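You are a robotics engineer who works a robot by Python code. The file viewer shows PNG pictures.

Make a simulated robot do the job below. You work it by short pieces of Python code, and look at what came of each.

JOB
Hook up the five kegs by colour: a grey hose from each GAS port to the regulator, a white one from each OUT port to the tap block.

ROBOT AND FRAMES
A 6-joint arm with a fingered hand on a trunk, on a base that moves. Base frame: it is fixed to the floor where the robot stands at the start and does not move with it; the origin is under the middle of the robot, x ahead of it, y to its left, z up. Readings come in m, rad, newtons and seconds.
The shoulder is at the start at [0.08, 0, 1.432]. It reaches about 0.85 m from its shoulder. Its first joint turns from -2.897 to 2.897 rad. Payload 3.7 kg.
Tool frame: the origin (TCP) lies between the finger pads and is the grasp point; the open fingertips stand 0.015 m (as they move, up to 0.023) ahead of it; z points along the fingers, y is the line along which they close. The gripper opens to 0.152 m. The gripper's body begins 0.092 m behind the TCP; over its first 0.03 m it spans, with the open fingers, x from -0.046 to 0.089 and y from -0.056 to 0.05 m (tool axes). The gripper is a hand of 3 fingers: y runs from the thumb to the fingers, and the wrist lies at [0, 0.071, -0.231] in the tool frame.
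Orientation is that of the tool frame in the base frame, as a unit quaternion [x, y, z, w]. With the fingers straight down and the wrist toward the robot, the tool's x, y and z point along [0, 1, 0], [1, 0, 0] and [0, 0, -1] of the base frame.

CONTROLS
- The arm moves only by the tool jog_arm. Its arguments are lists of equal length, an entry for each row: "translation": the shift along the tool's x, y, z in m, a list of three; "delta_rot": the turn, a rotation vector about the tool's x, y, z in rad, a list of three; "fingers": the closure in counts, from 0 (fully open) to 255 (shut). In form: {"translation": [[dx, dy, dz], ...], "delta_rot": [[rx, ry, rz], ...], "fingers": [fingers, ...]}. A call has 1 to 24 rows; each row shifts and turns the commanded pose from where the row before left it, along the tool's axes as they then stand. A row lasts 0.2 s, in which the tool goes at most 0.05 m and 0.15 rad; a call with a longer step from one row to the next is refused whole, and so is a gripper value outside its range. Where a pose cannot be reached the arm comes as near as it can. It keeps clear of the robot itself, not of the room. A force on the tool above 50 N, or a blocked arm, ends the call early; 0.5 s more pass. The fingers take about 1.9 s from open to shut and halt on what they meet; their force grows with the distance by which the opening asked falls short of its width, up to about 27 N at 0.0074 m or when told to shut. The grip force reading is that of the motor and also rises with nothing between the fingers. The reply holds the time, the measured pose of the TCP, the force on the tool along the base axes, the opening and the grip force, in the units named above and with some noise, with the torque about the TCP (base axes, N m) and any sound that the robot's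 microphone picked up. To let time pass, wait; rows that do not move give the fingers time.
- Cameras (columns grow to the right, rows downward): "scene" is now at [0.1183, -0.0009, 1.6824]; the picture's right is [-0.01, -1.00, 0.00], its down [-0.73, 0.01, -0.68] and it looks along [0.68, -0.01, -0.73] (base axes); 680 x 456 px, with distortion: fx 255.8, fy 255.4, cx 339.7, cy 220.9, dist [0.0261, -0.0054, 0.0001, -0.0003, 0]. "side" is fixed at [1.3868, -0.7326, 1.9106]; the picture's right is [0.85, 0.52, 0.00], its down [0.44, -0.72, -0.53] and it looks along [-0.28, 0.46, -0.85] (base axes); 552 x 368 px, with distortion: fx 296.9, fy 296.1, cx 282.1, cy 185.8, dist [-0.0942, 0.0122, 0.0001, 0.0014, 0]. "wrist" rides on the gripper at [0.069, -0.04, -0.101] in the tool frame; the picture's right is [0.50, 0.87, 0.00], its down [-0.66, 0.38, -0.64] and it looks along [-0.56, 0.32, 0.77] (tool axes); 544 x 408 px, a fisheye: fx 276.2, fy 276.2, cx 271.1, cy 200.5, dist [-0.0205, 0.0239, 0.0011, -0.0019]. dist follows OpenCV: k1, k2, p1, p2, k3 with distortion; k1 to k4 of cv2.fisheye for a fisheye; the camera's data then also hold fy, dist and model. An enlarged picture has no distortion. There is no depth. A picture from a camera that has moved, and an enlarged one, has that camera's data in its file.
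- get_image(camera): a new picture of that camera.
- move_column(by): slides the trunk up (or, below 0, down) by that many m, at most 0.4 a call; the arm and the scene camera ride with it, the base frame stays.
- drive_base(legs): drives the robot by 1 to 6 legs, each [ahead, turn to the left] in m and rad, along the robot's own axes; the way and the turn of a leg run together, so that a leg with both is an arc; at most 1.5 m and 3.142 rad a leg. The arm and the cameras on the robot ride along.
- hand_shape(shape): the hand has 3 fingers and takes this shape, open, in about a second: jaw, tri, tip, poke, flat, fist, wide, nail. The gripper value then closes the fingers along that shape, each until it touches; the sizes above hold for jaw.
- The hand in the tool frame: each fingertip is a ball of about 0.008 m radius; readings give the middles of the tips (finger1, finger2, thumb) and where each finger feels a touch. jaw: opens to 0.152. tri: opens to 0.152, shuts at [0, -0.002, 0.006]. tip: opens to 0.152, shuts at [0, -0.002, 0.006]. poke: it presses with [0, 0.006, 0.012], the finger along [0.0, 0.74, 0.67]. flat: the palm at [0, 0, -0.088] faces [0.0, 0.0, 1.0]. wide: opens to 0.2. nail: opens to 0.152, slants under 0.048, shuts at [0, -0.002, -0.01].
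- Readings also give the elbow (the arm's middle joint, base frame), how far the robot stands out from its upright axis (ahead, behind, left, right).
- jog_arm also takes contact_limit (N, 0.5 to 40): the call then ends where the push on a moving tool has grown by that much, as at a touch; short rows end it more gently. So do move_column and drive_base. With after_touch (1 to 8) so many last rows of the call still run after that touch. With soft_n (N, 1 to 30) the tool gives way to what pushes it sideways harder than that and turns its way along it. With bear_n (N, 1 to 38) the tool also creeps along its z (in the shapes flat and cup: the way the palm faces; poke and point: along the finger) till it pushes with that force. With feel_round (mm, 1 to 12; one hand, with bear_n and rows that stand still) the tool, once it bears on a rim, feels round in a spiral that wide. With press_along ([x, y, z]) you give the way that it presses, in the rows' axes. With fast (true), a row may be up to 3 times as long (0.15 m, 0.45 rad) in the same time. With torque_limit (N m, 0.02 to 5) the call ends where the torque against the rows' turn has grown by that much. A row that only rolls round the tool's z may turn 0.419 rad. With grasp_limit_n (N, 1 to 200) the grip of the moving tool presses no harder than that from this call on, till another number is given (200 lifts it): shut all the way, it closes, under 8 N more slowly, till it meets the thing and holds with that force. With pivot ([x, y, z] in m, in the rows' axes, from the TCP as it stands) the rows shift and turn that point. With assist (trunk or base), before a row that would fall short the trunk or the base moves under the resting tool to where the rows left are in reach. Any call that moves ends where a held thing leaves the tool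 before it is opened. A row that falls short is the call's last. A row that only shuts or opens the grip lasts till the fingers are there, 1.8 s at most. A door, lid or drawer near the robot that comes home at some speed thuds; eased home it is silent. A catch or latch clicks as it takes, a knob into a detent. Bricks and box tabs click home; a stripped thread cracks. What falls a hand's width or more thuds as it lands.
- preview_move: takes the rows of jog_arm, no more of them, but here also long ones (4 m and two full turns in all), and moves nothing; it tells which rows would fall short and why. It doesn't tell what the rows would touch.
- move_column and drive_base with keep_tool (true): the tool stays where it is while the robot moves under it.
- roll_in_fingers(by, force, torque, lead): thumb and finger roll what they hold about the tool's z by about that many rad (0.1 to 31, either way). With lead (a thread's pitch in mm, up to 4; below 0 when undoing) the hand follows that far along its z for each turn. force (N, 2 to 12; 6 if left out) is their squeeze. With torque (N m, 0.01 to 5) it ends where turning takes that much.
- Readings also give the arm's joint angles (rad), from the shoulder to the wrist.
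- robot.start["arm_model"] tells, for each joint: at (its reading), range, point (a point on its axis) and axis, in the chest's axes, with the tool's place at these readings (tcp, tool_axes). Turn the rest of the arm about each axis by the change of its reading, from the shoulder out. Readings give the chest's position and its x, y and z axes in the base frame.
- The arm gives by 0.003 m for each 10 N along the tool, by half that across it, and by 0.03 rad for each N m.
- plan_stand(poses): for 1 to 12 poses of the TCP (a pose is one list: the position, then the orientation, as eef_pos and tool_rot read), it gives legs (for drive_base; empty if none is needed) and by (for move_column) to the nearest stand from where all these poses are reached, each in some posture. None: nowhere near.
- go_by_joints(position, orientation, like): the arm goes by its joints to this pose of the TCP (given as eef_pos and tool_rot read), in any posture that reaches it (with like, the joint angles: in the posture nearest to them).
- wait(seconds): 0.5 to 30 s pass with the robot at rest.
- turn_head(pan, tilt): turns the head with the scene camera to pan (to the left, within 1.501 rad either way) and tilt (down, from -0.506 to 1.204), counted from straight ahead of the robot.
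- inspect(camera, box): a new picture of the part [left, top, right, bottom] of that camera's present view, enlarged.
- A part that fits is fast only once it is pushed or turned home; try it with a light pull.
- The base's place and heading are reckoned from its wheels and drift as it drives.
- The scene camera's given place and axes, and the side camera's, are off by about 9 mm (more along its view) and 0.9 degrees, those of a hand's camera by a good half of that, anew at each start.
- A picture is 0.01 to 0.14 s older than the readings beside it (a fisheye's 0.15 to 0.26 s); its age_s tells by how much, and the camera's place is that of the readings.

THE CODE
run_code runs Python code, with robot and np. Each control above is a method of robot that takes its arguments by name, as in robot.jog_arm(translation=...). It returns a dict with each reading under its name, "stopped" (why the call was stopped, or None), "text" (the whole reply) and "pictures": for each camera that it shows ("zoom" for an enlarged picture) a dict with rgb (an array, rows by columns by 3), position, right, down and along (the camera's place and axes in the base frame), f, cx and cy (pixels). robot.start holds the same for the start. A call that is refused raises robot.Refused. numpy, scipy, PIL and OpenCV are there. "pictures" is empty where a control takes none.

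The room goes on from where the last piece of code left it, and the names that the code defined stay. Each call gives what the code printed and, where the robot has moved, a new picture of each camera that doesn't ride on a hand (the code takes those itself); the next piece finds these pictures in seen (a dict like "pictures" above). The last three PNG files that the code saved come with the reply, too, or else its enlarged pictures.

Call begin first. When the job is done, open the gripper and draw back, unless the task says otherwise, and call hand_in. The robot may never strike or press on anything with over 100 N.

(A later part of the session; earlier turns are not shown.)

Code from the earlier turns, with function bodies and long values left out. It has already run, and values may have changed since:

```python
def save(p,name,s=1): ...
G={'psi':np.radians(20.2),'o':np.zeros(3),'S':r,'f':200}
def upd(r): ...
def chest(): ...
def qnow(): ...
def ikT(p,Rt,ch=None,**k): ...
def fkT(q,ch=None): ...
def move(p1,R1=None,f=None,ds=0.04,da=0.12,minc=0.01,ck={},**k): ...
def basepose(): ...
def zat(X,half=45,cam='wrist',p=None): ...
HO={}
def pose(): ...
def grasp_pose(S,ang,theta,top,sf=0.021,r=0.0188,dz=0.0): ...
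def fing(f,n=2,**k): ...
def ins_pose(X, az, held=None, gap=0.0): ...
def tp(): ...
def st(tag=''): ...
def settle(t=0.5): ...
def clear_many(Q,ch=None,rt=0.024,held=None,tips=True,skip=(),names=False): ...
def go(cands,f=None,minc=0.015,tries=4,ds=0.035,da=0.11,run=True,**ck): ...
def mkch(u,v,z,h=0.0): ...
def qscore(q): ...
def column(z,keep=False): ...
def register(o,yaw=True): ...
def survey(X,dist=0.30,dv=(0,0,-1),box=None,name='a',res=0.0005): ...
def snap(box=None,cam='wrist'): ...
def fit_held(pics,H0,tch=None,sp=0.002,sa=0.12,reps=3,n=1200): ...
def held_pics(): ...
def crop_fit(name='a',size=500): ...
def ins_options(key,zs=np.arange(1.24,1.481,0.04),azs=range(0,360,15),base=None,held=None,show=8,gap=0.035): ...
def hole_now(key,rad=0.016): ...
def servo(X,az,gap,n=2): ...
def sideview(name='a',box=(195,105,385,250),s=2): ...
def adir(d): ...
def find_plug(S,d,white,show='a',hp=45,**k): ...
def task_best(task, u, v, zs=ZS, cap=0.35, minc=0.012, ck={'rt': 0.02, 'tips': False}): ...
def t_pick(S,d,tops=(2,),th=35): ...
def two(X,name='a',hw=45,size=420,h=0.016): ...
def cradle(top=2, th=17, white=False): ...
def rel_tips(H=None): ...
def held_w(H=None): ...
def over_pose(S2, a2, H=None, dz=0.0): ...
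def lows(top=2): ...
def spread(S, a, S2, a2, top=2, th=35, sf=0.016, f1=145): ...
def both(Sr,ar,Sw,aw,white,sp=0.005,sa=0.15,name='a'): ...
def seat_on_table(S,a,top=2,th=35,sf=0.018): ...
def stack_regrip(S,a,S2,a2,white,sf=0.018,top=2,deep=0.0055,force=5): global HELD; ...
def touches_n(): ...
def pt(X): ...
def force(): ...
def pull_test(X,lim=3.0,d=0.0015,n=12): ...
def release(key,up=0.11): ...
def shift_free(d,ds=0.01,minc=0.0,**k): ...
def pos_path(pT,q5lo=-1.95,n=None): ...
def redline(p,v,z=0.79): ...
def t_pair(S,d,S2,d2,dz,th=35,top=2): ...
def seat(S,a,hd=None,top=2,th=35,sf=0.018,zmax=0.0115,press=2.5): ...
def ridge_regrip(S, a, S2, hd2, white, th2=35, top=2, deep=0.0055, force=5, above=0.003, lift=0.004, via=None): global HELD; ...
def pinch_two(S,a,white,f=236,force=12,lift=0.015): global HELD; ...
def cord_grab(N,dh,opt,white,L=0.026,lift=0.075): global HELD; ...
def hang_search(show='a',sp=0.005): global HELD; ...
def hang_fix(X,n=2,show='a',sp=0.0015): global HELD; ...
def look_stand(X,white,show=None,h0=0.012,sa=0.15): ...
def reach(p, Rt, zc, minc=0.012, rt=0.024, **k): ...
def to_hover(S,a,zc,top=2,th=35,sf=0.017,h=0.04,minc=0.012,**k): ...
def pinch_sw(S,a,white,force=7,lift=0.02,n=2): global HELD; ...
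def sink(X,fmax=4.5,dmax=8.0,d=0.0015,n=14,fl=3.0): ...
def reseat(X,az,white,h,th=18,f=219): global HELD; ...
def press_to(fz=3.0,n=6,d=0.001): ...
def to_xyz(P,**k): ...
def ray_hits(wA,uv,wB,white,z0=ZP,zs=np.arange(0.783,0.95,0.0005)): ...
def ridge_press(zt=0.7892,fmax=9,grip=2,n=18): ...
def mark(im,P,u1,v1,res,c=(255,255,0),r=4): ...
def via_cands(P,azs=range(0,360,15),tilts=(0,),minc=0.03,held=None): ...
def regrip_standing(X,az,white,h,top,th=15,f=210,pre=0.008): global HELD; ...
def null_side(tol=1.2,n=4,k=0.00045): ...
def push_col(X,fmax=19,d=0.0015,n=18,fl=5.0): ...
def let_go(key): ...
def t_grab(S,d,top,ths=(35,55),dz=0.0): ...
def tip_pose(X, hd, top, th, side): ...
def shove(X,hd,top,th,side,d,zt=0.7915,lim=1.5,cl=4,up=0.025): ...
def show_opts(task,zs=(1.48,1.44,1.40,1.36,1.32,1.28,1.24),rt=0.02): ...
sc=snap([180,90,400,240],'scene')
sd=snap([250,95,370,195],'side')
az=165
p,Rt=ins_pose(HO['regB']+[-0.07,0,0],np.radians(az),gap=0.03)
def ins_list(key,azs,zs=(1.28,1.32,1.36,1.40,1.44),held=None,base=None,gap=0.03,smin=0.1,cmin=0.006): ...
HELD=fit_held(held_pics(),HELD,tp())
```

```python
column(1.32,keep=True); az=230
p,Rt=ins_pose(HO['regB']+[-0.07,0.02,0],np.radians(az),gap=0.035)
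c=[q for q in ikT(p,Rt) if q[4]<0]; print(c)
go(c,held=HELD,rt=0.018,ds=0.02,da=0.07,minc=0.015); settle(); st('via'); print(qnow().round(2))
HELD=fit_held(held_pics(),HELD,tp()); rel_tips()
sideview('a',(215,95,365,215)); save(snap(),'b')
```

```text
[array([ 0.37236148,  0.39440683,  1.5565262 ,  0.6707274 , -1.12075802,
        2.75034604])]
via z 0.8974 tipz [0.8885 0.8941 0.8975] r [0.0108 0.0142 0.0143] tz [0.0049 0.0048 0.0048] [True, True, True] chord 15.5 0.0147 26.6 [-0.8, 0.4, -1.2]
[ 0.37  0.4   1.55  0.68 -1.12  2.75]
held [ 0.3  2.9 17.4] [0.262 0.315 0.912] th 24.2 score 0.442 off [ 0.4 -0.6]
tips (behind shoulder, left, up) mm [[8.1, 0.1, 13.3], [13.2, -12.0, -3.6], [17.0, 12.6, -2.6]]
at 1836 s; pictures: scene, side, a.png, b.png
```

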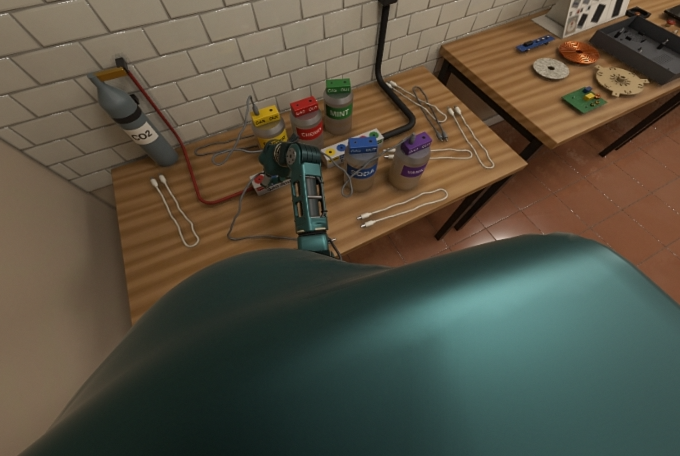

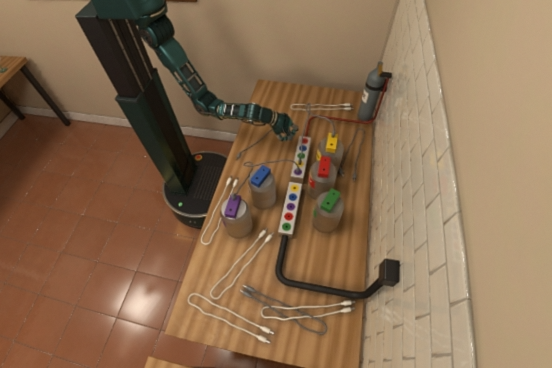

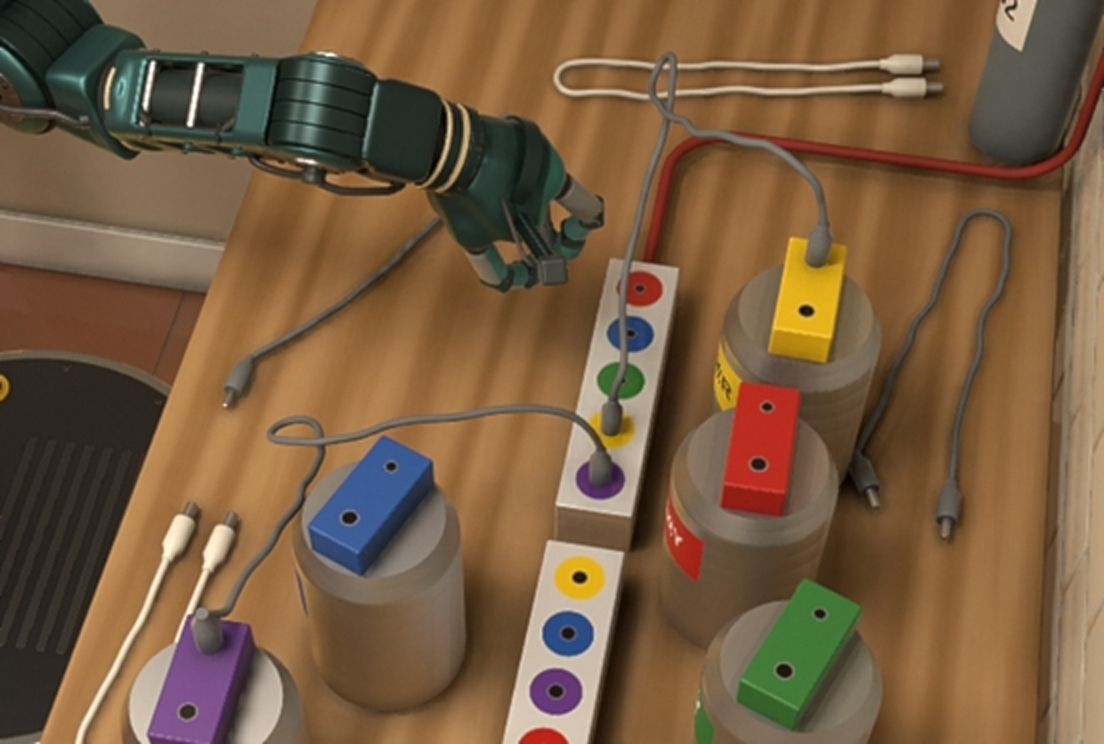

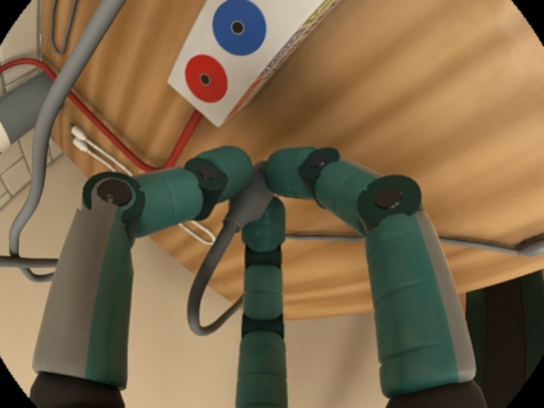

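```python
h=hole_now('regB'); h2=hole_now('regR')
if h is not None: register({'regB':h},yaw=False)
X=HO['regB']; p,Rt=ins_pose(X,np.radians(az),gap=0.02)
move(p,Rt,ds=0.01,da=0.05,minc=0.003,ck={'rt':0.018,'tips':False},contact_limit=5); settle(); st('over')
h=hole_now('regB')
HELD=fit_held(held_pics(),HELD,tp()); rel_tips(); crop_fit('b')
two(X,'a')
```

```text
hole regB [-0.5 -1.4] r 3.74
hole regR [-0.5 -1.6] r 3.7
registered 1 shift [-0.5 -1.4] yaw 0.0 res 0.0
over z 0.8824 tipz [0.8737 0.8775 0.8818] r [0.0108 0.016  0.012 ] tz [0.0049 0.0062 0.0048] [True, True, True] chord 15.5 0.0148 18.6 [0.0, -0.4, 0.1]
hole regB [0.4 0.3] r 3.69
held [ 0.1  2.  17.3] [0.283 0.244 0.927] th 22.0 score 0.467 off [0.9 0.2]
tips (behind shoulder, left, up) mm [[8.1, 0.4, 13.6], [12.6, -13.3, -4.2], [15.2, 11.0, -1.9]]
at 1840 s; pictures: scene, side, b.png, a.png
```

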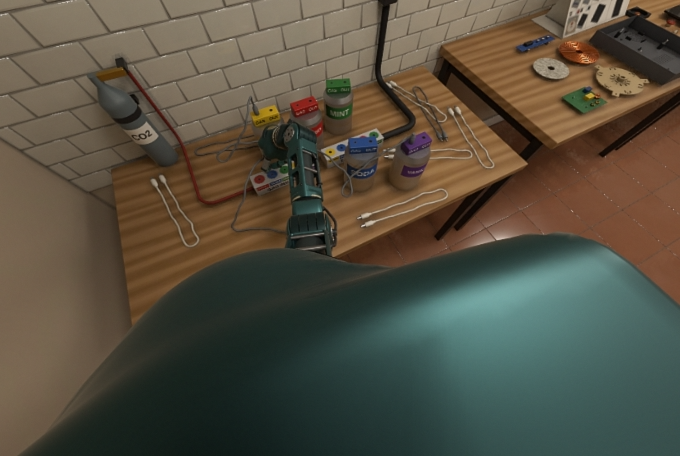

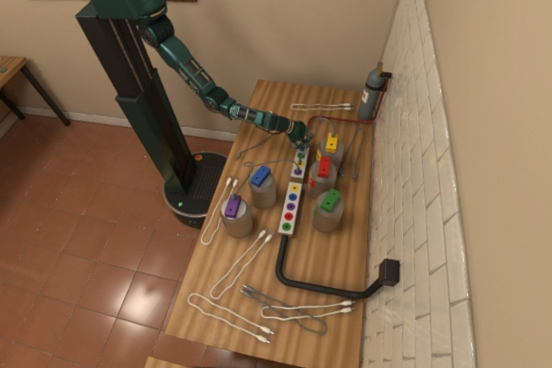

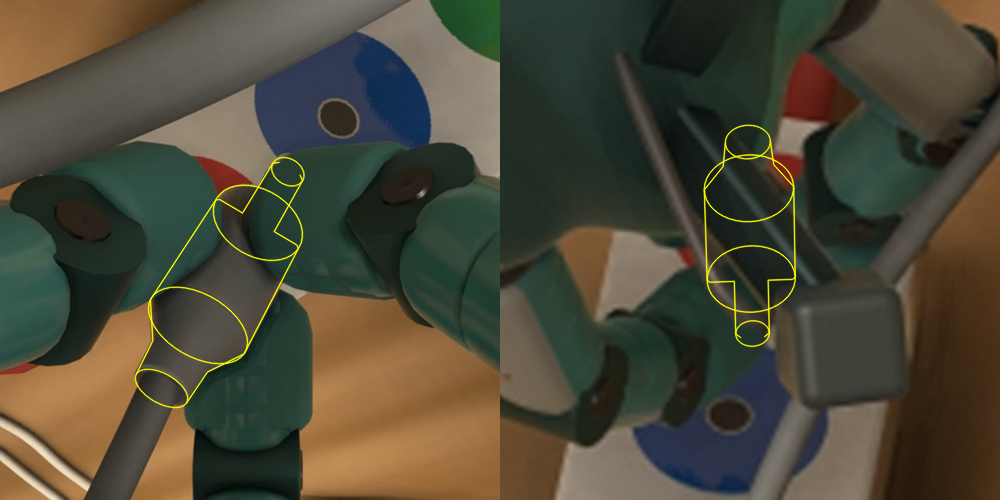

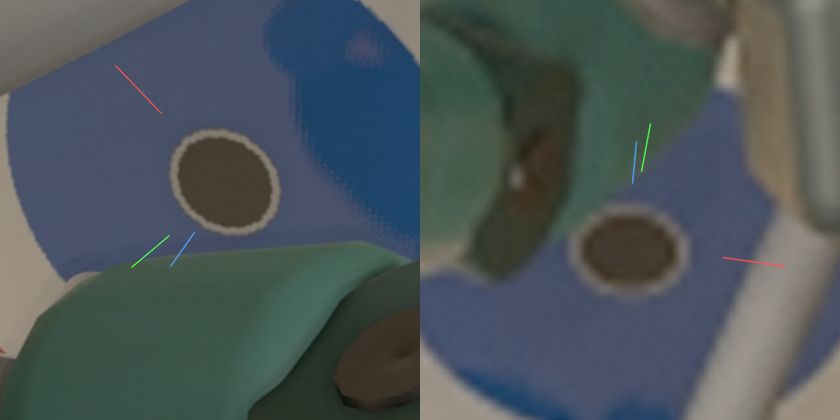

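```python
settle(2); st('now')
z=zat(X+[0,0,0.03],28,'scene'); save(z,'a')
HELD=fit_held(held_pics()[:1],HELD,tp()); rel_tips(); print(pt(X)); print(np.round(np.array([t for t in tp()])*1000,1))
```

```text
now z 0.8824 tipz [0.8737 0.8775 0.8818] r [0.0108 0.016  0.012 ] tz [0.0049 0.0062 0.0048] [True, True, True] chord 15.5 0.0148 19.0 [-0.5, 0.2, -0.6]
held [ 0.   1.6 16.8] [0.258 0.239 0.936] th 20.6 score 0.518 off []
tips (behind shoulder, left, up) mm [[7.8, 0.0, 13.5], [11.7, -13.7, -4.5], [14.5, 10.5, -2.2]]
[ 2.4  1.4 21.2]
[[ 4.9  4.4  8.6]
 [-8.7  4.7  4.7]
 [-1.2 -8.8  4.1]]
at 1842 s; pictures: scene, side, a.png
```

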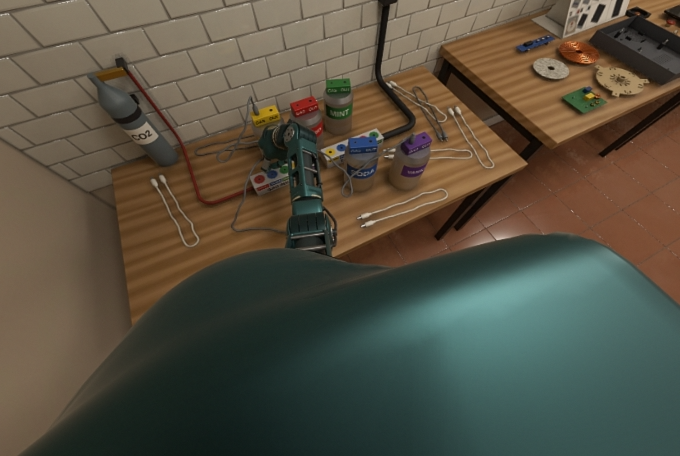

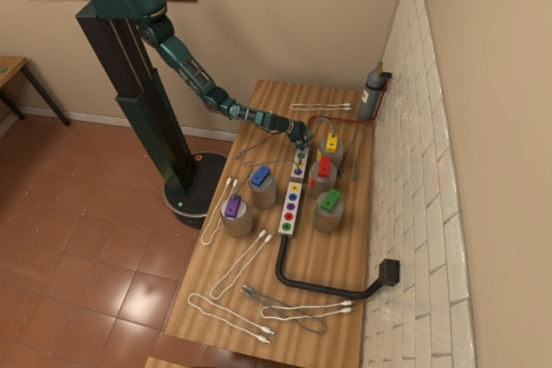

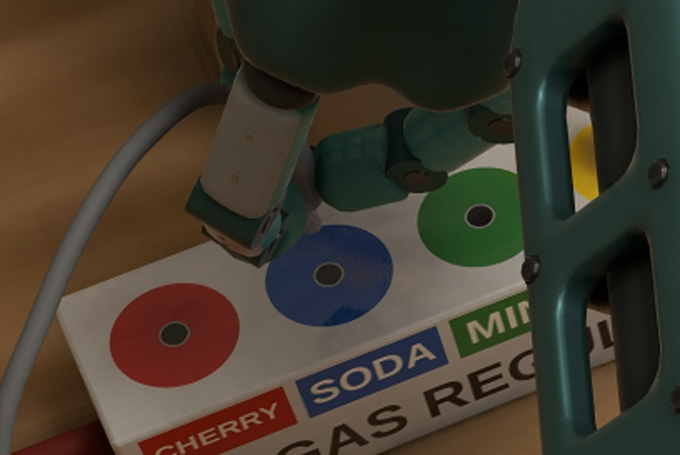

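```python
def head(X,half=16,name='b',off=(0,0,0.006)):
    z=zat(np.array(X)+off,half,'scene'); im=np.clip((z['rgb']/255.)**0.6*255,0,255).astype(np.uint8); save(im,name); return z
az=232
print(servo(X,az,0.012)); HELD=fit_held(held_pics()[:1],HELD,tp()); print(pt(X))
print(servo(X,az,0.004)); print(pt(X)); st('4mm'); print(qnow().round(2))
z=head(X); two(X,'a')
```

```text
(array([ 0.    , -0.0006,  0.0016]), 0.0052)
held [ 0.7  2.8 17.6] [0.316 0.26  0.912] th 24.2 score 0.509 off []
[-1.3 -0.7  9.2]
(array([-0.0003, -0.0003,  0.0007]), 0.0051)
[0.2 0.3 3.3]
4mm z 0.8657 tipz [0.8569 0.8621 0.8652] r [0.0108 0.016  0.0127] tz [0.0049 0.0062 0.0041] [True, True, True] chord 15.6 0.0148 19.2 [-0.1, 0.5, -0.3]
[ 0.35  0.63  1.04  0.68 -0.88  2.7 ]
at 1848 s; pictures: scene, side, b.png, a.png
```

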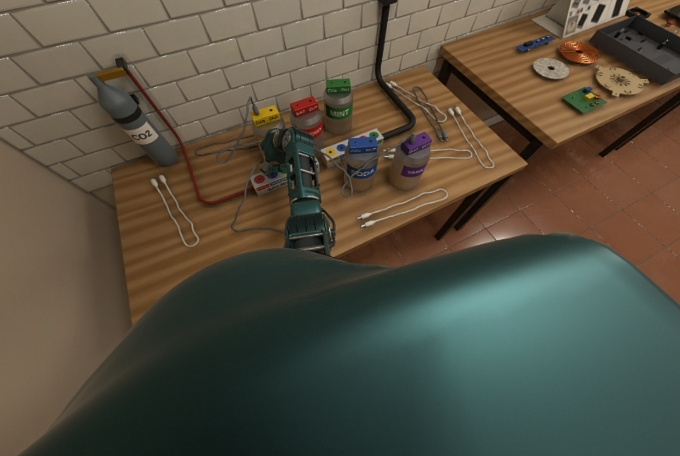

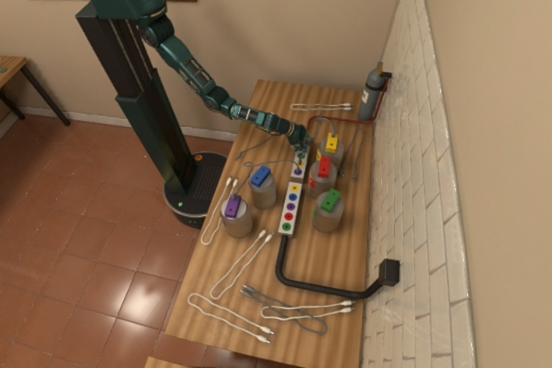

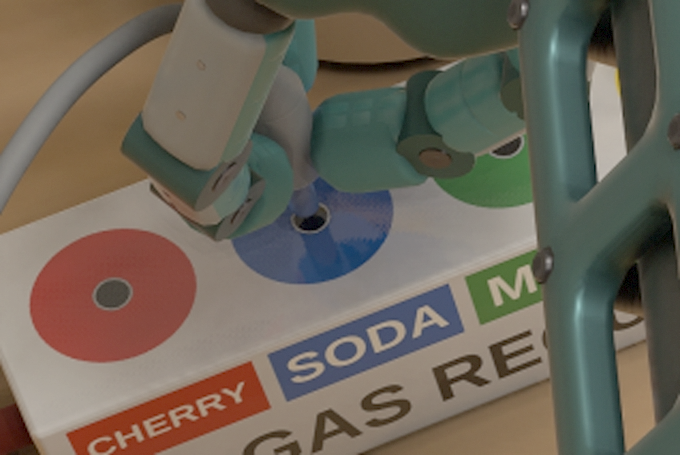

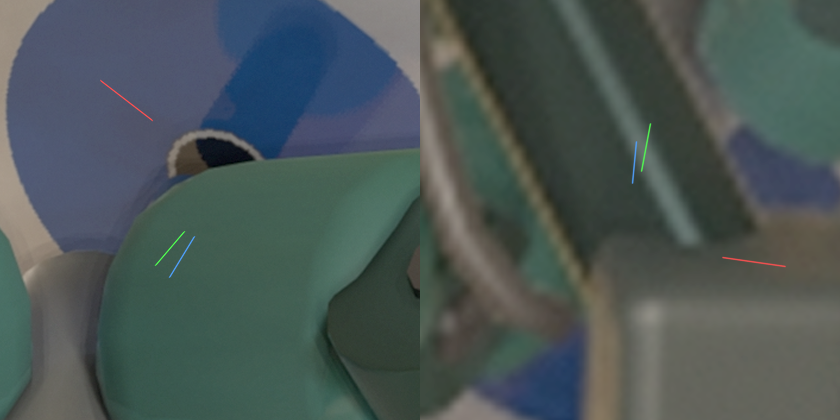

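```python
z,F=sink(X); st('sunk'); head(X)
```

```text
[(2.2, -0.7, 0.6), (0.5, 0.2, 0.7), (-1.4, 0.0, 0.4), (-2.7, 0.3, 0.6), (-3.8, 0.4, 0.4), (-4.8, 2.4, 1.0), (-5.4, 3.1, 2.1), (-6.1, 4.5, 1.2), (-8.5, 3.0, 1.7)]
sunk z 0.8539 tipz [0.8458 0.8503 0.8534] r [0.011  0.016  0.0131] tz [0.0041 0.0062 0.0045] [True, True, True] chord 15.7 0.0141 26.9 [-2.4, -0.4, 3.2]
at 1858 s; pictures: scene, side, b.png
```

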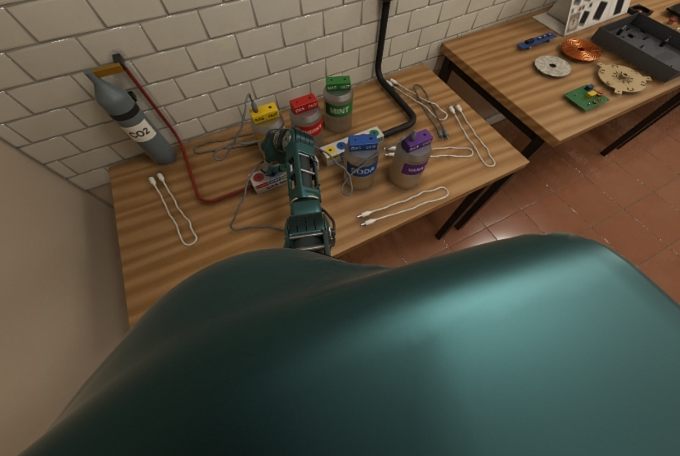

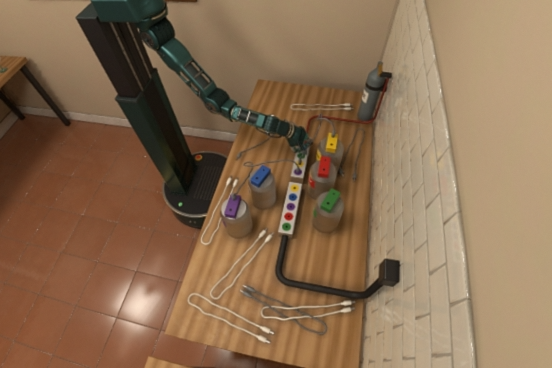

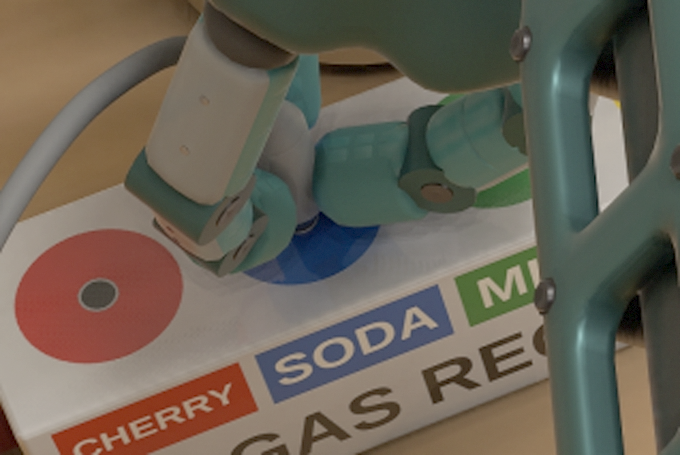

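```python
sn=push_col(X); st('pushed'); head(X); print(sn)
```

```text
['heard: snap']
[(-10.4, 3.2, 0.3), (-10.3, 5.2, 0.3), (-10.7, 7.1, 0.5), (-12.1, 8.2, 1.7), (-12.5, 9.7, 1.3), (-12.0, 11.1, 0.8), (-12.6, 12.4, 0.9), (-12.8, 13.0, 0.8), (-13.1, 14.9, 1.6), (-16.4, 13.3, 1.2, 'SNAP')]
pushed z 0.8461 tipz [0.8391 0.8424 0.8457] r [0.0093 0.016  0.0131] tz [0.0034 0.0062 0.0045] [True, True, True] chord 15.6 0.0142 27.5 [0.5, 1.3, 12.4]
True
at 1871 s; pictures: scene, side, b.png
```

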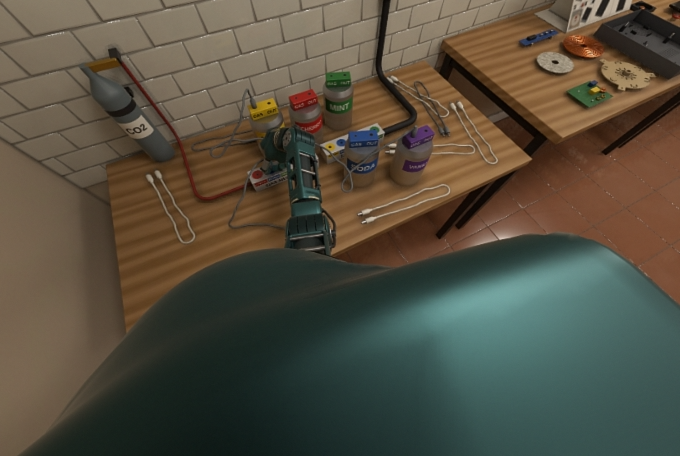

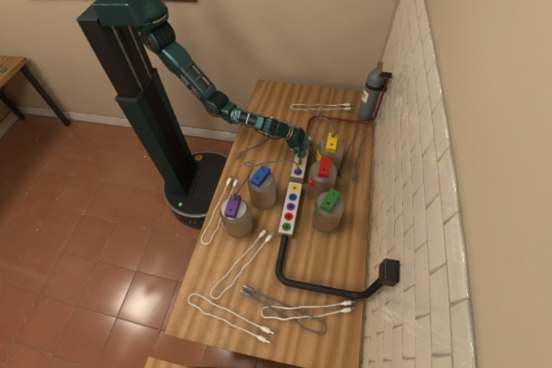

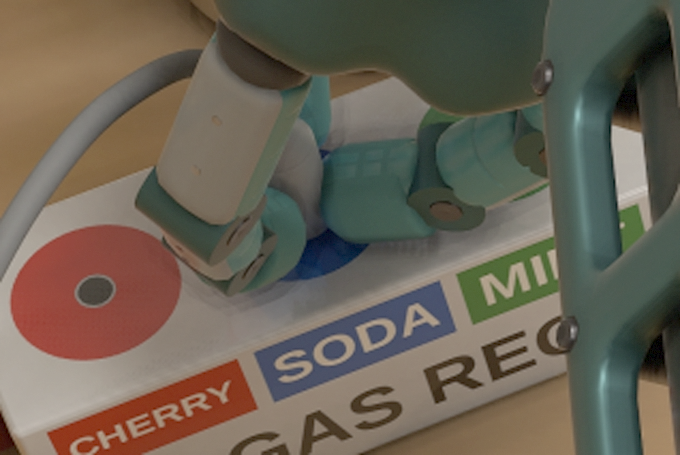

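```python
pull_test(X,4); let_go('regB')
r=upd(robot.move_column(by=0.06,contact_limit=4)); st('up'); print(r['stopped'])
sideview('a',(215,95,365,215)); save(snap(),'b')
```

```text
pull [(-16.1, 10.7), (-16.8, 9.2), (-16.4, 6.2), (-16.7, 4.3), (-15.8, 2.2), (-16.6, 1.4), (-16.7, -0.3), (-16.6, -3.3), (-17.0, -4.5)]
214 z 0.8524 tipz [0.8373 0.8496 0.8522] r [0.0217 0.0198 0.0209] tz [0.0069 0.0061 0.006 ] [True, False, False] chord None 0.024 0.0 [0.1, 0.9, 0.8]
off z 0.8896 tipz [0.8743 0.8877 0.891 ] r [0.0235 0.0243 0.0254] tz [0.0064 0.0062 0.0058] [False, False, False] chord None 0.0324 0.0 [-0.1, -0.4, -1.2]
up z 0.9493 tipz [0.934  0.9474 0.9499] r [0.0235 0.0243 0.0249] tz [0.0064 0.0062 0.0065] [False, False, False] chord None 0.0303 0.1 [-0.8, 0.3, -1.1]
None
at 1894 s; pictures: scene, side, a.png, b.png
```

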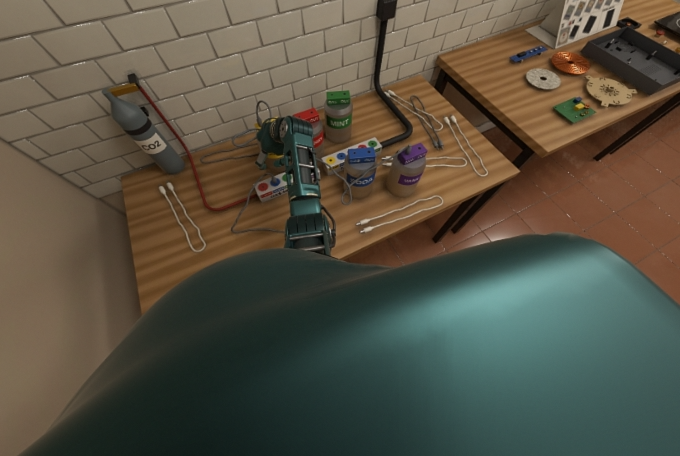

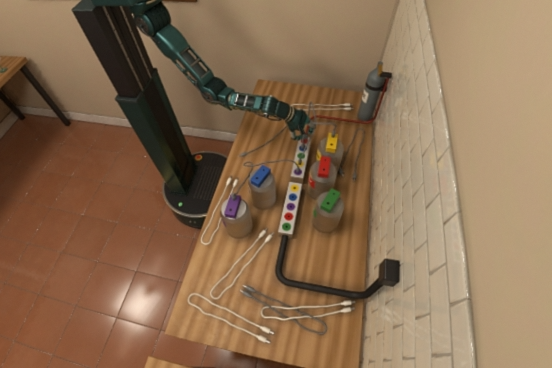

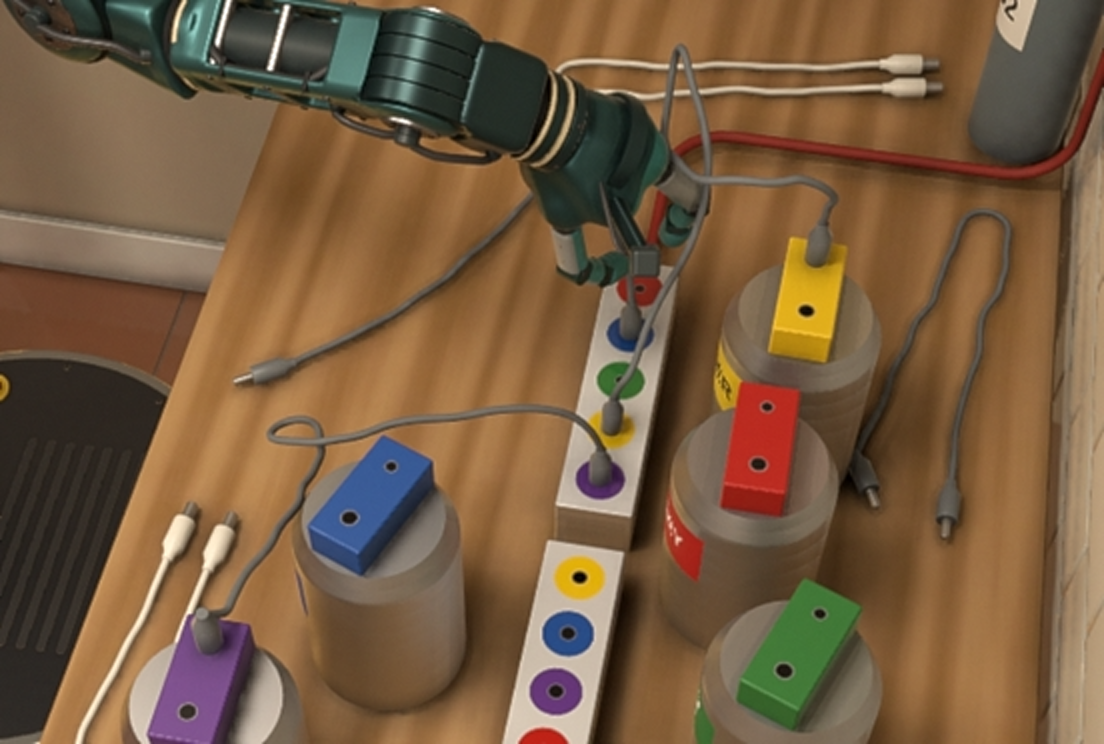

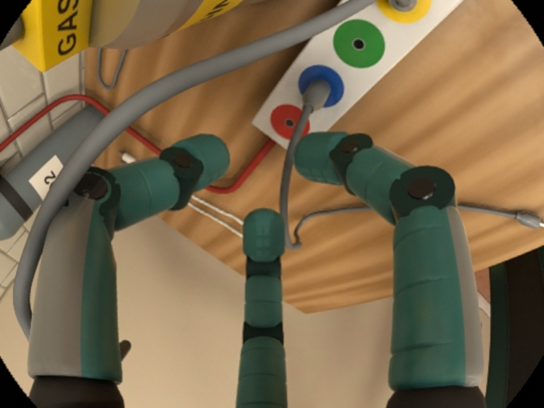

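```python
to_xyz(pose()[0]+[-0.10,0,0.01],contact_limit=4)
column(1.44)
w=survey([0.72,-0.32],0.27,(0.1,-0.3,-1),box=(0.60,0.98,-0.56,-0.02),res=0.0005)
```

```text
free shift (0.0854, 'kegY', 'tm', 0) [ 0.45  0.34  1.71  0.66 -1.22  2.86]
[ 0.87  -0.291  0.96 ] [0.2, -0.1, -0.1] None
at 1906 s; pictures: scene, side, a.png
```

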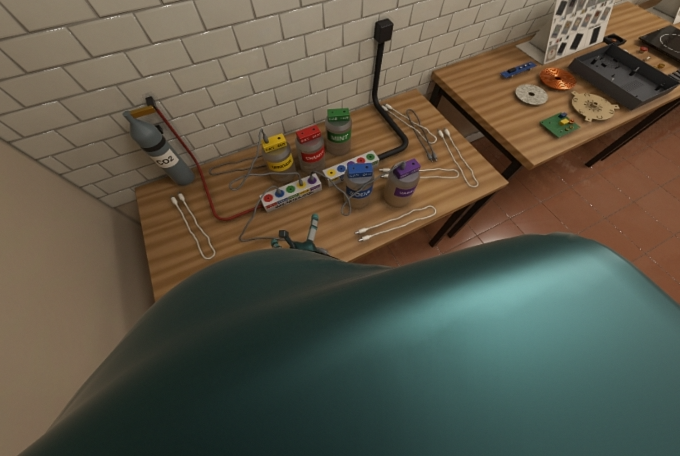

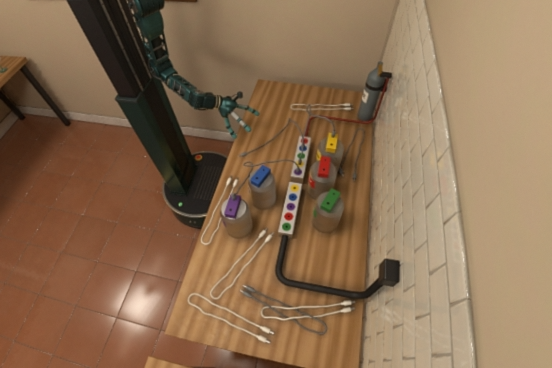

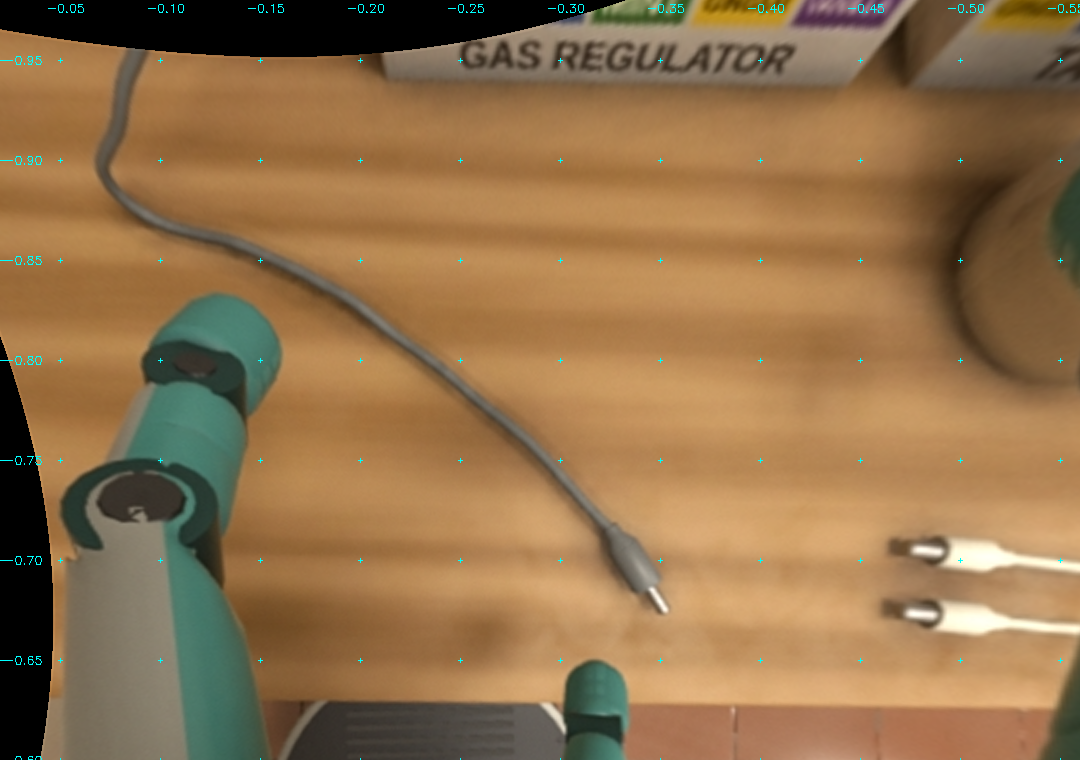

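```python
Sw,aw=find_plug((0.687,-0.345),213,False,show='b',hp=45)
b=basepose()
for top in (0,1,2):
    for d in (213,230,245,260,275):
        r=task_best(t_pick(Sw,d,(top,)),b[0],b[1],minc=0.008); print(top,d,r[0],r[2],None if r[3] is None else r[3][0].round(2))
for top in (0,1,2):
    print('top',top); ins_list('Bg',range(0,360,20),zs=(1.36,1.40,1.44,1.48),held=cradle(top,36),smin=0.2)
```

```text
plug [ 0.6863 -0.345   0.7875] -147.0 0.691
0 213 0.1 1.36 [-0.03  0.51  0.73 -0.79 -1.43 -2.74]
0 230 0.13 1.2 [-0.11  0.29  1.71 -0.82 -1.81  2.85]
0 245 0.21 1.2 [-0.17  0.16  1.9  -0.76 -1.72  2.67]
0 260 0.32 1.24 [-0.2  -0.02  1.96 -0.66 -1.49  2.59]
0 275 0.38 1.28 [-0.18 -0.19  1.98 -0.55 -1.21  2.45]
1 213 -9 None None
1 230 -9 None None
1 245 -9 None None
1 260 -9 None None
1 275 -0.22 1.44 [-0.15  0.38  0.6  -0.42 -1.66  0.99]
2 213 -9 None None
2 230 -9 None None
2 245 -9 None None
2 260 0.04 1.16 [-0.29  0.21  1.65 -1.8  -1.99 -1.93]
2 275 0.23 1.16 [-0.36  0.04  1.87 -1.75 -1.8  -1.94]
top 0
120 (0.49, 1.44, (0.0311, 'kegB', 'f1m'), [0.36, 0.53, 1.2, -1.1, -1.46, -1.21])
120 (0.43, 1.4, (0.0311, 'kegB', 'f1m'), [0.36, 0.55, 1.33, -1.09, -1.53, -1.33])
140 (0.71, 1.44, (0.0347, 'kegB', 'f1m'), [0.46, 0.38, 1.46, -0.91, -1.15, -1.54])
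140 (0.7, 1.4, (0.0347, 'kegB', 'f1m'), [0.46, 0.41, 1.57, -0.87, -1.24, -1.65])
160 (0.79, 1.4, (0.0377, 'kegB', 'f1m'), [0.6, 0.34, 1.68, -0.47, -0.99, -2.07])
160 (0.74, 1.36, (0.0377, 'kegB', 'f1m'), [0.6, 0.39, 1.77, -0.44, -1.11, -2.14])
180 (0.39, 1.36, (0.0336, 'kegB', 'f1m'), [0.76, 0.41, 1.73, 0.07, -1.02, -2.61])
180 (0.38, 1.4, (0.0336, 'kegB', 'f1m'), [0.76, 0.37, 1.64, 0.08, -0.88, -2.62])
220 (0.36, 1.44, (0.0101, 'kegB', 'f1m'), [0.94, 0.65, 0.99, 1.01, -1.05, 2.54])
220 (0.24, 1.4, (0.0101, 'kegB', 'f1m'), [0.94, 0.65, 1.14, 0.94, -1.14, 2.68])
top 1
60 (0.32, 1.4, (0.0378, 'kegB', 'f2m'), [0.32, 0.77, 0.9, -1.05, -1.22, -2.47])
60 (0.32, 1.36, (0.0378, 'kegB', 'f2m'), [0.32, 0.78, 1.04, -1.01, -1.3, -2.6])
80 (0.26, 1.48, (0.0373, 'kegB', 'f2m'), [0.36, 0.54, 1.04, -0.95, -0.85, -2.62])
120 (0.66, 1.4, (0.0311, 'kegB', 'f2m'), [0.6, 0.34, 1.68, 0.22, -0.91, 2.32])
120 (0.63, 1.36, (0.0311, 'kegB', 'f2m'), [0.6, 0.39, 1.77, 0.2, -1.05, 2.35])
140 (0.82, 1.4, (0.0347, 'kegB', 'f2m'), [0.75, 0.37, 1.64, 0.7, -1.11, 1.83])
140 (0.75, 1.44, (0.0347, 'kegB', 'f2m'), [0.75, 0.34, 1.53, 0.76, -1.01, 1.73])
160 (0.63, 1.44, (0.0377, 'kegB', 'f2m'), [0.87, 0.45, 1.34, 1.03, -1.32, 1.36])
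160 (0.56, 1.4, (0.0377, 'kegB', 'f2m'), [0.87, 0.47, 1.46, 1.0, -1.39, 1.48])
180 (0.35, 1.44, (0.0336, 'kegB', 'f2m'), [0.94, 0.65, 0.99, 1.13, -1.61, 1.03])
180 (0.29, 1.4, (0.0336, 'kegB', 'f2m'), [0.94, 0.65, 1.14, 1.14, -1.67, 1.17])
top 2
80 (0.22, 1.44, (0.0373, 'kegB', 'tm'), [0.5, 0.87, 0.78, 0.07, -1.68, 1.27])
100 (0.22, 1.48, (0.0323, 'kegB', 'tm'), [0.53, 0.75, 0.87, 0.05, -1.67, 0.9])
200 (0.2, 1.48, (0.0232, 'kegB', 'tm'), [0.77, 0.82, 0.74, -0.06, -1.59, -1.09])
at 1906 s; pictures: b.png
```

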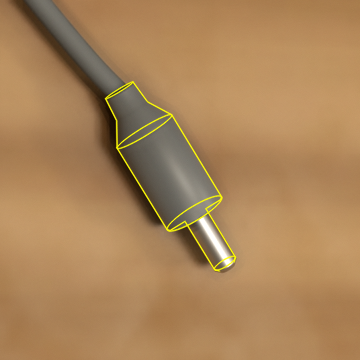

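```python
for du in (0,0.05,0.10):
  for d in (200,213):
    out=[]
    for zc in np.arange(1.28,1.45,0.02):
        ch=mkch(b[0]+du,b[1],zc); Q=[[q for q in ikT(pp,Rt,ch) if q[4]<0] for pp,Rt in t_pick(Sw,d,(0,))[0][1]]
        if not all(Q): continue
        Q=np.array([q[0] for q in Q])
        if np.abs(Q[0]-Q[1]).max()<1: out.append((round(min(qscore(q) for q in Q),2),round(zc,2),Q[0].round(2).tolist()))
    print(du,d,sorted(out,reverse=True)[:2])
  ins_list('Bg',(140,160),zs=(1.36,1.40,1.44,1.48),held=cradle(0,36),smin=0.2,base=(b[0]+du,b[1]))
```

```text
0 200 [(np.float64(0.16), np.float64(1.32), [0.04, 0.59, 0.75, -0.75, -1.6, -2.7]), (np.float64(0.1), np.float64(1.3), [0.04, 0.56, 0.89, -0.76, -1.68, -2.77])]
0 213 [(np.float64(0.11), np.float64(1.36), [-0.03, 0.51, 0.73, -0.79, -1.43, -2.74]), (np.float64(0.05), np.float64(1.34), [-0.03, 0.47, 0.89, -0.79, -1.51, -2.82])]
140 (0.71, 1.4, (0.0347, 'kegB', 'f1m'), [0.44, 0.41, 1.56, -0.87, -1.23, -1.65])
140 (0.7, 1.44, (0.0347, 'kegB', 'f1m'), [0.44, 0.39, 1.45, -0.91, -1.15, -1.54])
160 (0.78, 1.4, (0.0377, 'kegB', 'f1m'), [0.58, 0.35, 1.67, -0.47, -0.98, -2.07])
160 (0.75, 1.36, (0.0377, 'kegB', 'f1m'), [0.58, 0.39, 1.76, -0.44, -1.11, -2.14])
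0.05 200 [(np.float64(0.19), np.float64(1.38), [0.05, 0.47, 0.72, -0.76, -1.49, -2.6]), (np.float64(0.19), np.float64(1.36), [0.05, 0.42, 0.89, -0.75, -1.58, -2.68])]
0.05 213 [(np.float64(0.16), np.float64(1.4), [-0.03, 0.37, 0.81, -0.8, -1.38, -2.69]), (np.float64(0.1), np.float64(1.38), [-0.03, 0.32, 0.96, -0.79, -1.46, -2.77])]
140 (0.78, 1.44, (0.0347, 'kegB', 'f1m'), [0.5, 0.26, 1.65, -0.85, -1.15, -1.64])
140 (0.75, 1.48, (0.0347, 'kegB', 'f1m'), [0.5, 0.24, 1.52, -0.91, -1.06, -1.51])
160 (0.68, 1.44, (0.0377, 'kegB', 'f1m'), [0.66, 0.2, 1.73, -0.42, -0.88, -2.1])
160 (0.66, 1.4, (0.0377, 'kegB', 'f1m'), [0.66, 0.24, 1.84, -0.38, -1.01, -2.17])
0.1 200 [(np.float64(0.24), np.float64(1.4), [0.05, 0.29, 0.93, -0.76, -1.51, -2.63]), (np.float64(0.22), np.float64(1.42), [0.05, 0.34, 0.76, -0.77, -1.42, -2.55])]
0.1 213 [(np.float64(0.24), np.float64(1.44), [-0.04, 0.26, 0.8, -0.82, -1.31, -2.6]), (np.float64(0.18), np.float64(1.42), [-0.04, 0.21, 0.97, -0.8, -1.39, -2.69])]
140 (0.77, 1.48, (0.0347, 'kegB', 'f1m'), [0.57, 0.11, 1.7, -0.85, -1.03, -1.6])
140 (0.66, 1.44, (0.0347, 'kegB', 'f1m'), [0.57, 0.13, 1.82, -0.79, -1.13, -1.72])
160 (0.61, 1.44, (0.0377, 'kegB', 'f1m'), [0.75, 0.1, 1.87, -0.31, -0.88, -2.23])
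160 (0.54, 1.48, (0.0377, 'kegB', 'f1m'), [0.75, 0.07, 1.74, -0.35, -0.74, -2.16])
at 1906 s; pictures: none, as the robot has not moved
```

```python
fing(203)
r=upd(robot.drive_base(legs=[[0.10,0.0]],keep_tool=True)); print(r['stopped'],basepose().round(3),qnow().round(2),pose()[0].round(3))
p,Rt=grasp_pose(Sw,np.radians(213),np.radians(35),0,sf=0.017)
c=[q for q in ikT(p+[0,0,0.04],Rt) if q[4]<0]; print(c)
Q=go(c,rt=0.024,minc=0.012,run=False); print(np.round(Q,2)); print([fkT(q)[0].round(2) for q in np.linspace(Q[0],Q[-1],7)])
```

```text
None [ 0.317 -0.206  0.025] [ 0.65 -0.41  1.96  1.07 -1.19  0.77] [ 0.708 -0.279  0.924]
[array([-0.0116605 ,  0.60135949,  0.35324306, -0.84379204, -1.23492403,
       -2.52409708])]
[[ 0.65 -0.41  1.96  1.07 -1.19  0.77]
 [ 0.65 -0.41  1.95  1.06 -1.2   0.76]
 [ 0.65 -0.41  1.95  1.05 -1.2   0.75]
 ...
 [-0.01  0.6   0.37 -0.84 -1.24 -2.52]
 [-0.01  0.6   0.36 -0.84 -1.24 -2.52]
 [-0.01  0.6   0.35 -0.84 -1.23 -2.52]]
[array([ 0.71, -0.28,  0.93]), array([ 0.75, -0.29,  0.87]), array([ 0.78, -0.27,  0.83]), array([ 0.78, -0.23,  0.78]), array([ 0.74, -0.22,  0.75]), array([ 0.69, -0.27,  0.76]), array([ 0.7 , -0.34,  0.84])]
at 1910 s; pictures: scene, side
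```

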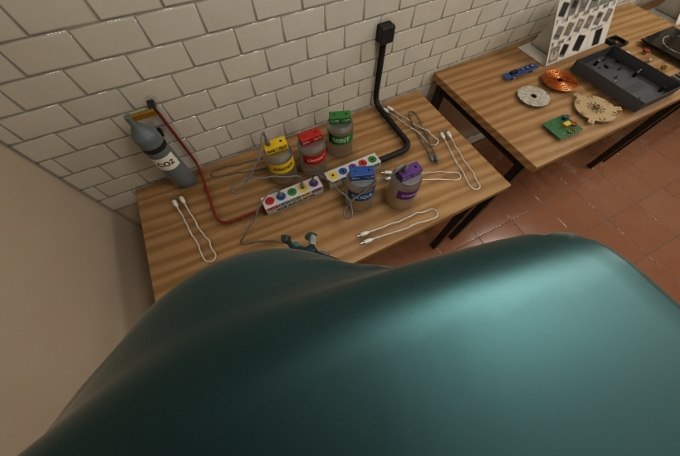

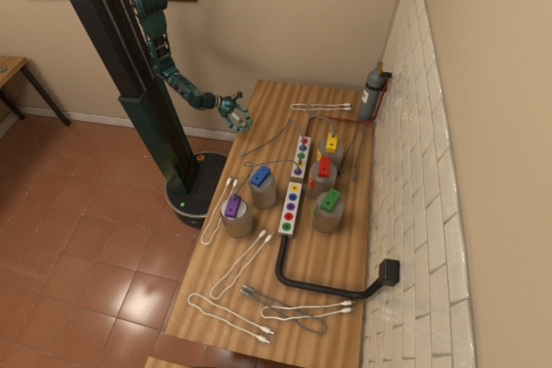

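```python
print(r['text'][:300])
column(1.48)
r=upd(robot.drive_base(legs=[[0.08,0.0]])); print(r['stopped'],basepose().round(3),qnow().round(2),pose()[0].round(3))
c0=chest()[0][2]; dz=c0-1.44
c=[q for q in ikT(p+[0,0,0.04+dz],Rt) if q[4]<0]; print(c)
Q=go(c,rt=0.024,minc=0.012,run=False); print([fkT(q)[0].round(2).tolist() for q in Q[::len(Q)//8]])
```

```text
time: 1909.8
eef_pos: [0.7629, -0.0211, 0.9234]
tool_rot: [0.913, -0.03, 0.405, -0.037]
wrist_force: [0.2, 0.8, 1.7]
wrist_torque: [0.0, 0.0, -0.01]
opening: 0.0318
grip_force: 0.0
shape: tri
fingertips: [[0.0203, 0.0122, 0.006], [-0.021, 0.0119, 0.0065], [0.0002, -0.0244, 0.0063]]
joint angles: [0.
None [ 0.395 -0.213  0.021] [ 0.66 -0.41  1.95  1.07 -1.19  0.77] [ 0.789 -0.277  0.961]
[array([-0.0114276 ,  0.17489722,  1.10156391, -0.78962844, -1.45584018,
       -2.7641053 ])]
[[0.79, -0.28, 0.96], [0.81, -0.29, 0.92], [0.81, -0.3, 0.9], [0.8, -0.31, 0.89], [0.78, -0.32, 0.89], [0.75, -0.32, 0.88], [0.72, -0.33, 0.88], [0.7, -0.33, 0.88]]
at 1913 s; pictures: scene, side
```

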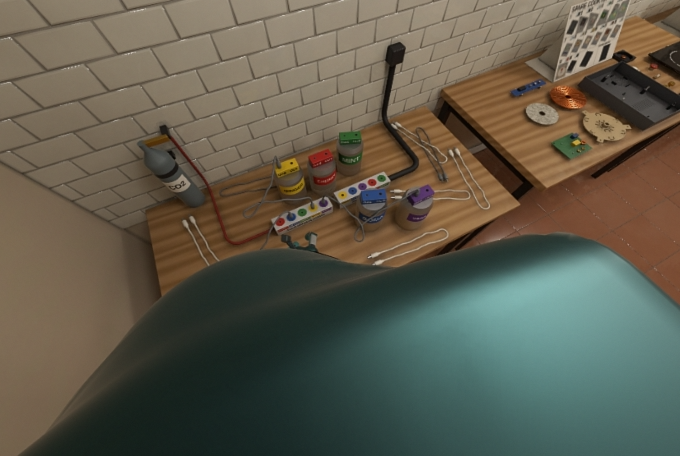

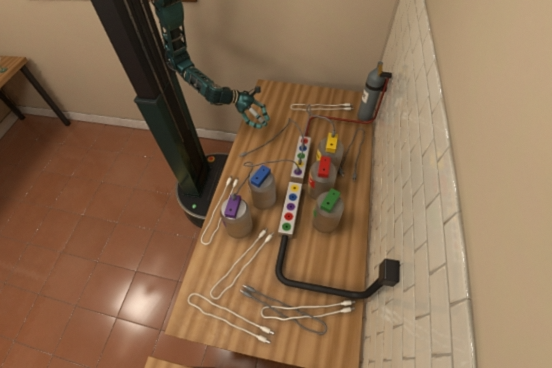

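```python
to_hover(Sw,adir(213),1.44,top=0)
fing(150); settle()
Sw,aw=find_plug(Sw,213,False,show='b',hp=70,sp=0.006); print(qnow().round(2))
```

```text
posture [[-0.01, 0.17, 1.1, -0.79, -1.46, -2.76]]
plug [ 0.6875 -0.3466  0.7875] -146.8 0.743
[-0.01  0.19  1.03 -0.8  -1.42 -2.73]
at 1927 s; pictures: scene, side, b.png
```

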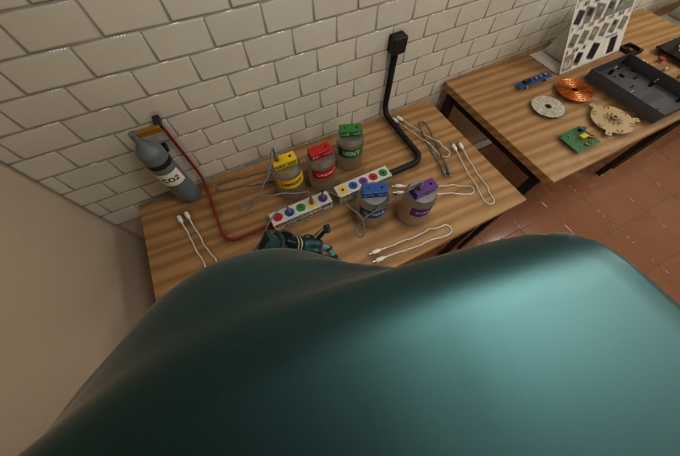

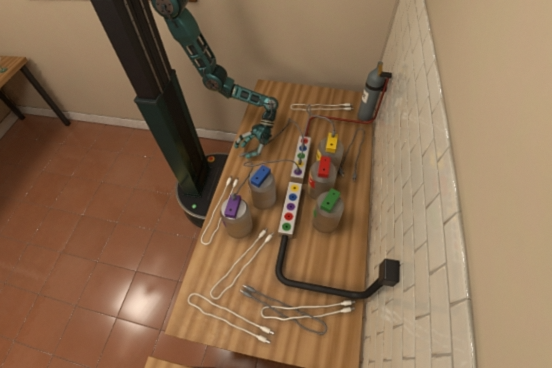

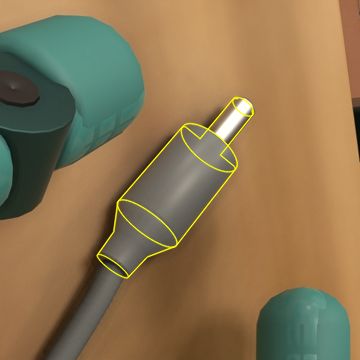

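```python
ok=seat(Sw,aw,top=0,sf=0.019)
if ok: pinch_sw(Sw,aw,False,force=8)
```

```text
208 z 0.8023 tipz [0.8174 0.7898 0.7906] r [0.0226 0.0214 0.0215] tz [0.0062 0.0061 0.0054] [False, False, True] chord None 0.0284 0.1 [-0.5, 0.7, 0.5]
219 z 0.7994 tipz [0.811  0.7897 0.7893] r [0.0181 0.0172 0.0176] tz [0.0058 0.0054 0.0048] [False, True, True] chord 28.2 0.0214 0.9 [-0.4, -0.8, 4.4]
pinched z 0.7975 tipz [0.8019 0.7882 0.7884] r [0.0061 0.0159 0.0148] tz [0.0009 0.005  0.0046] [True, True, True] chord 17.5 0.0193 8.0 [0.9, -0.6, 6.1]
lifted z 0.8156 tipz [0.8232 0.8064 0.8059] r [0.0125 0.0159 0.0159] tz [0.0045 0.005  0.0058] [False, True, True] chord 15.8 0.0171 3.7 [-0.1, 0.7, -0.4]
held [ 2.1 -0.4 22.1] [0.554 0.241 0.797] th 37.2 score 0.575 off []
tips (behind shoulder, left, up) mm [[7.5, 0.3, 19.2], [20.3, -13.7, 3.4], [17.7, 13.9, 1.6]]
wait z 0.8157 tipz [0.8233 0.8053 0.8059] r [0.0125 0.0158 0.0159] tz [0.0045 0.006  0.0058] [False, True, True] chord 15.2 0.0149 3.4 [-0.3, 0.3, -1.0]
held [ 1.6  0.  24. ] [0.563 0.222 0.796] th 37.2 score 0.565 off []
tips (behind shoulder, left, up) mm [[8.9, 1.6, 20.6], [21.5, -12.1, 3.8], [18.8, 15.0, 2.7]]
at 1946 s; pictures: scene, side, a.png
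```

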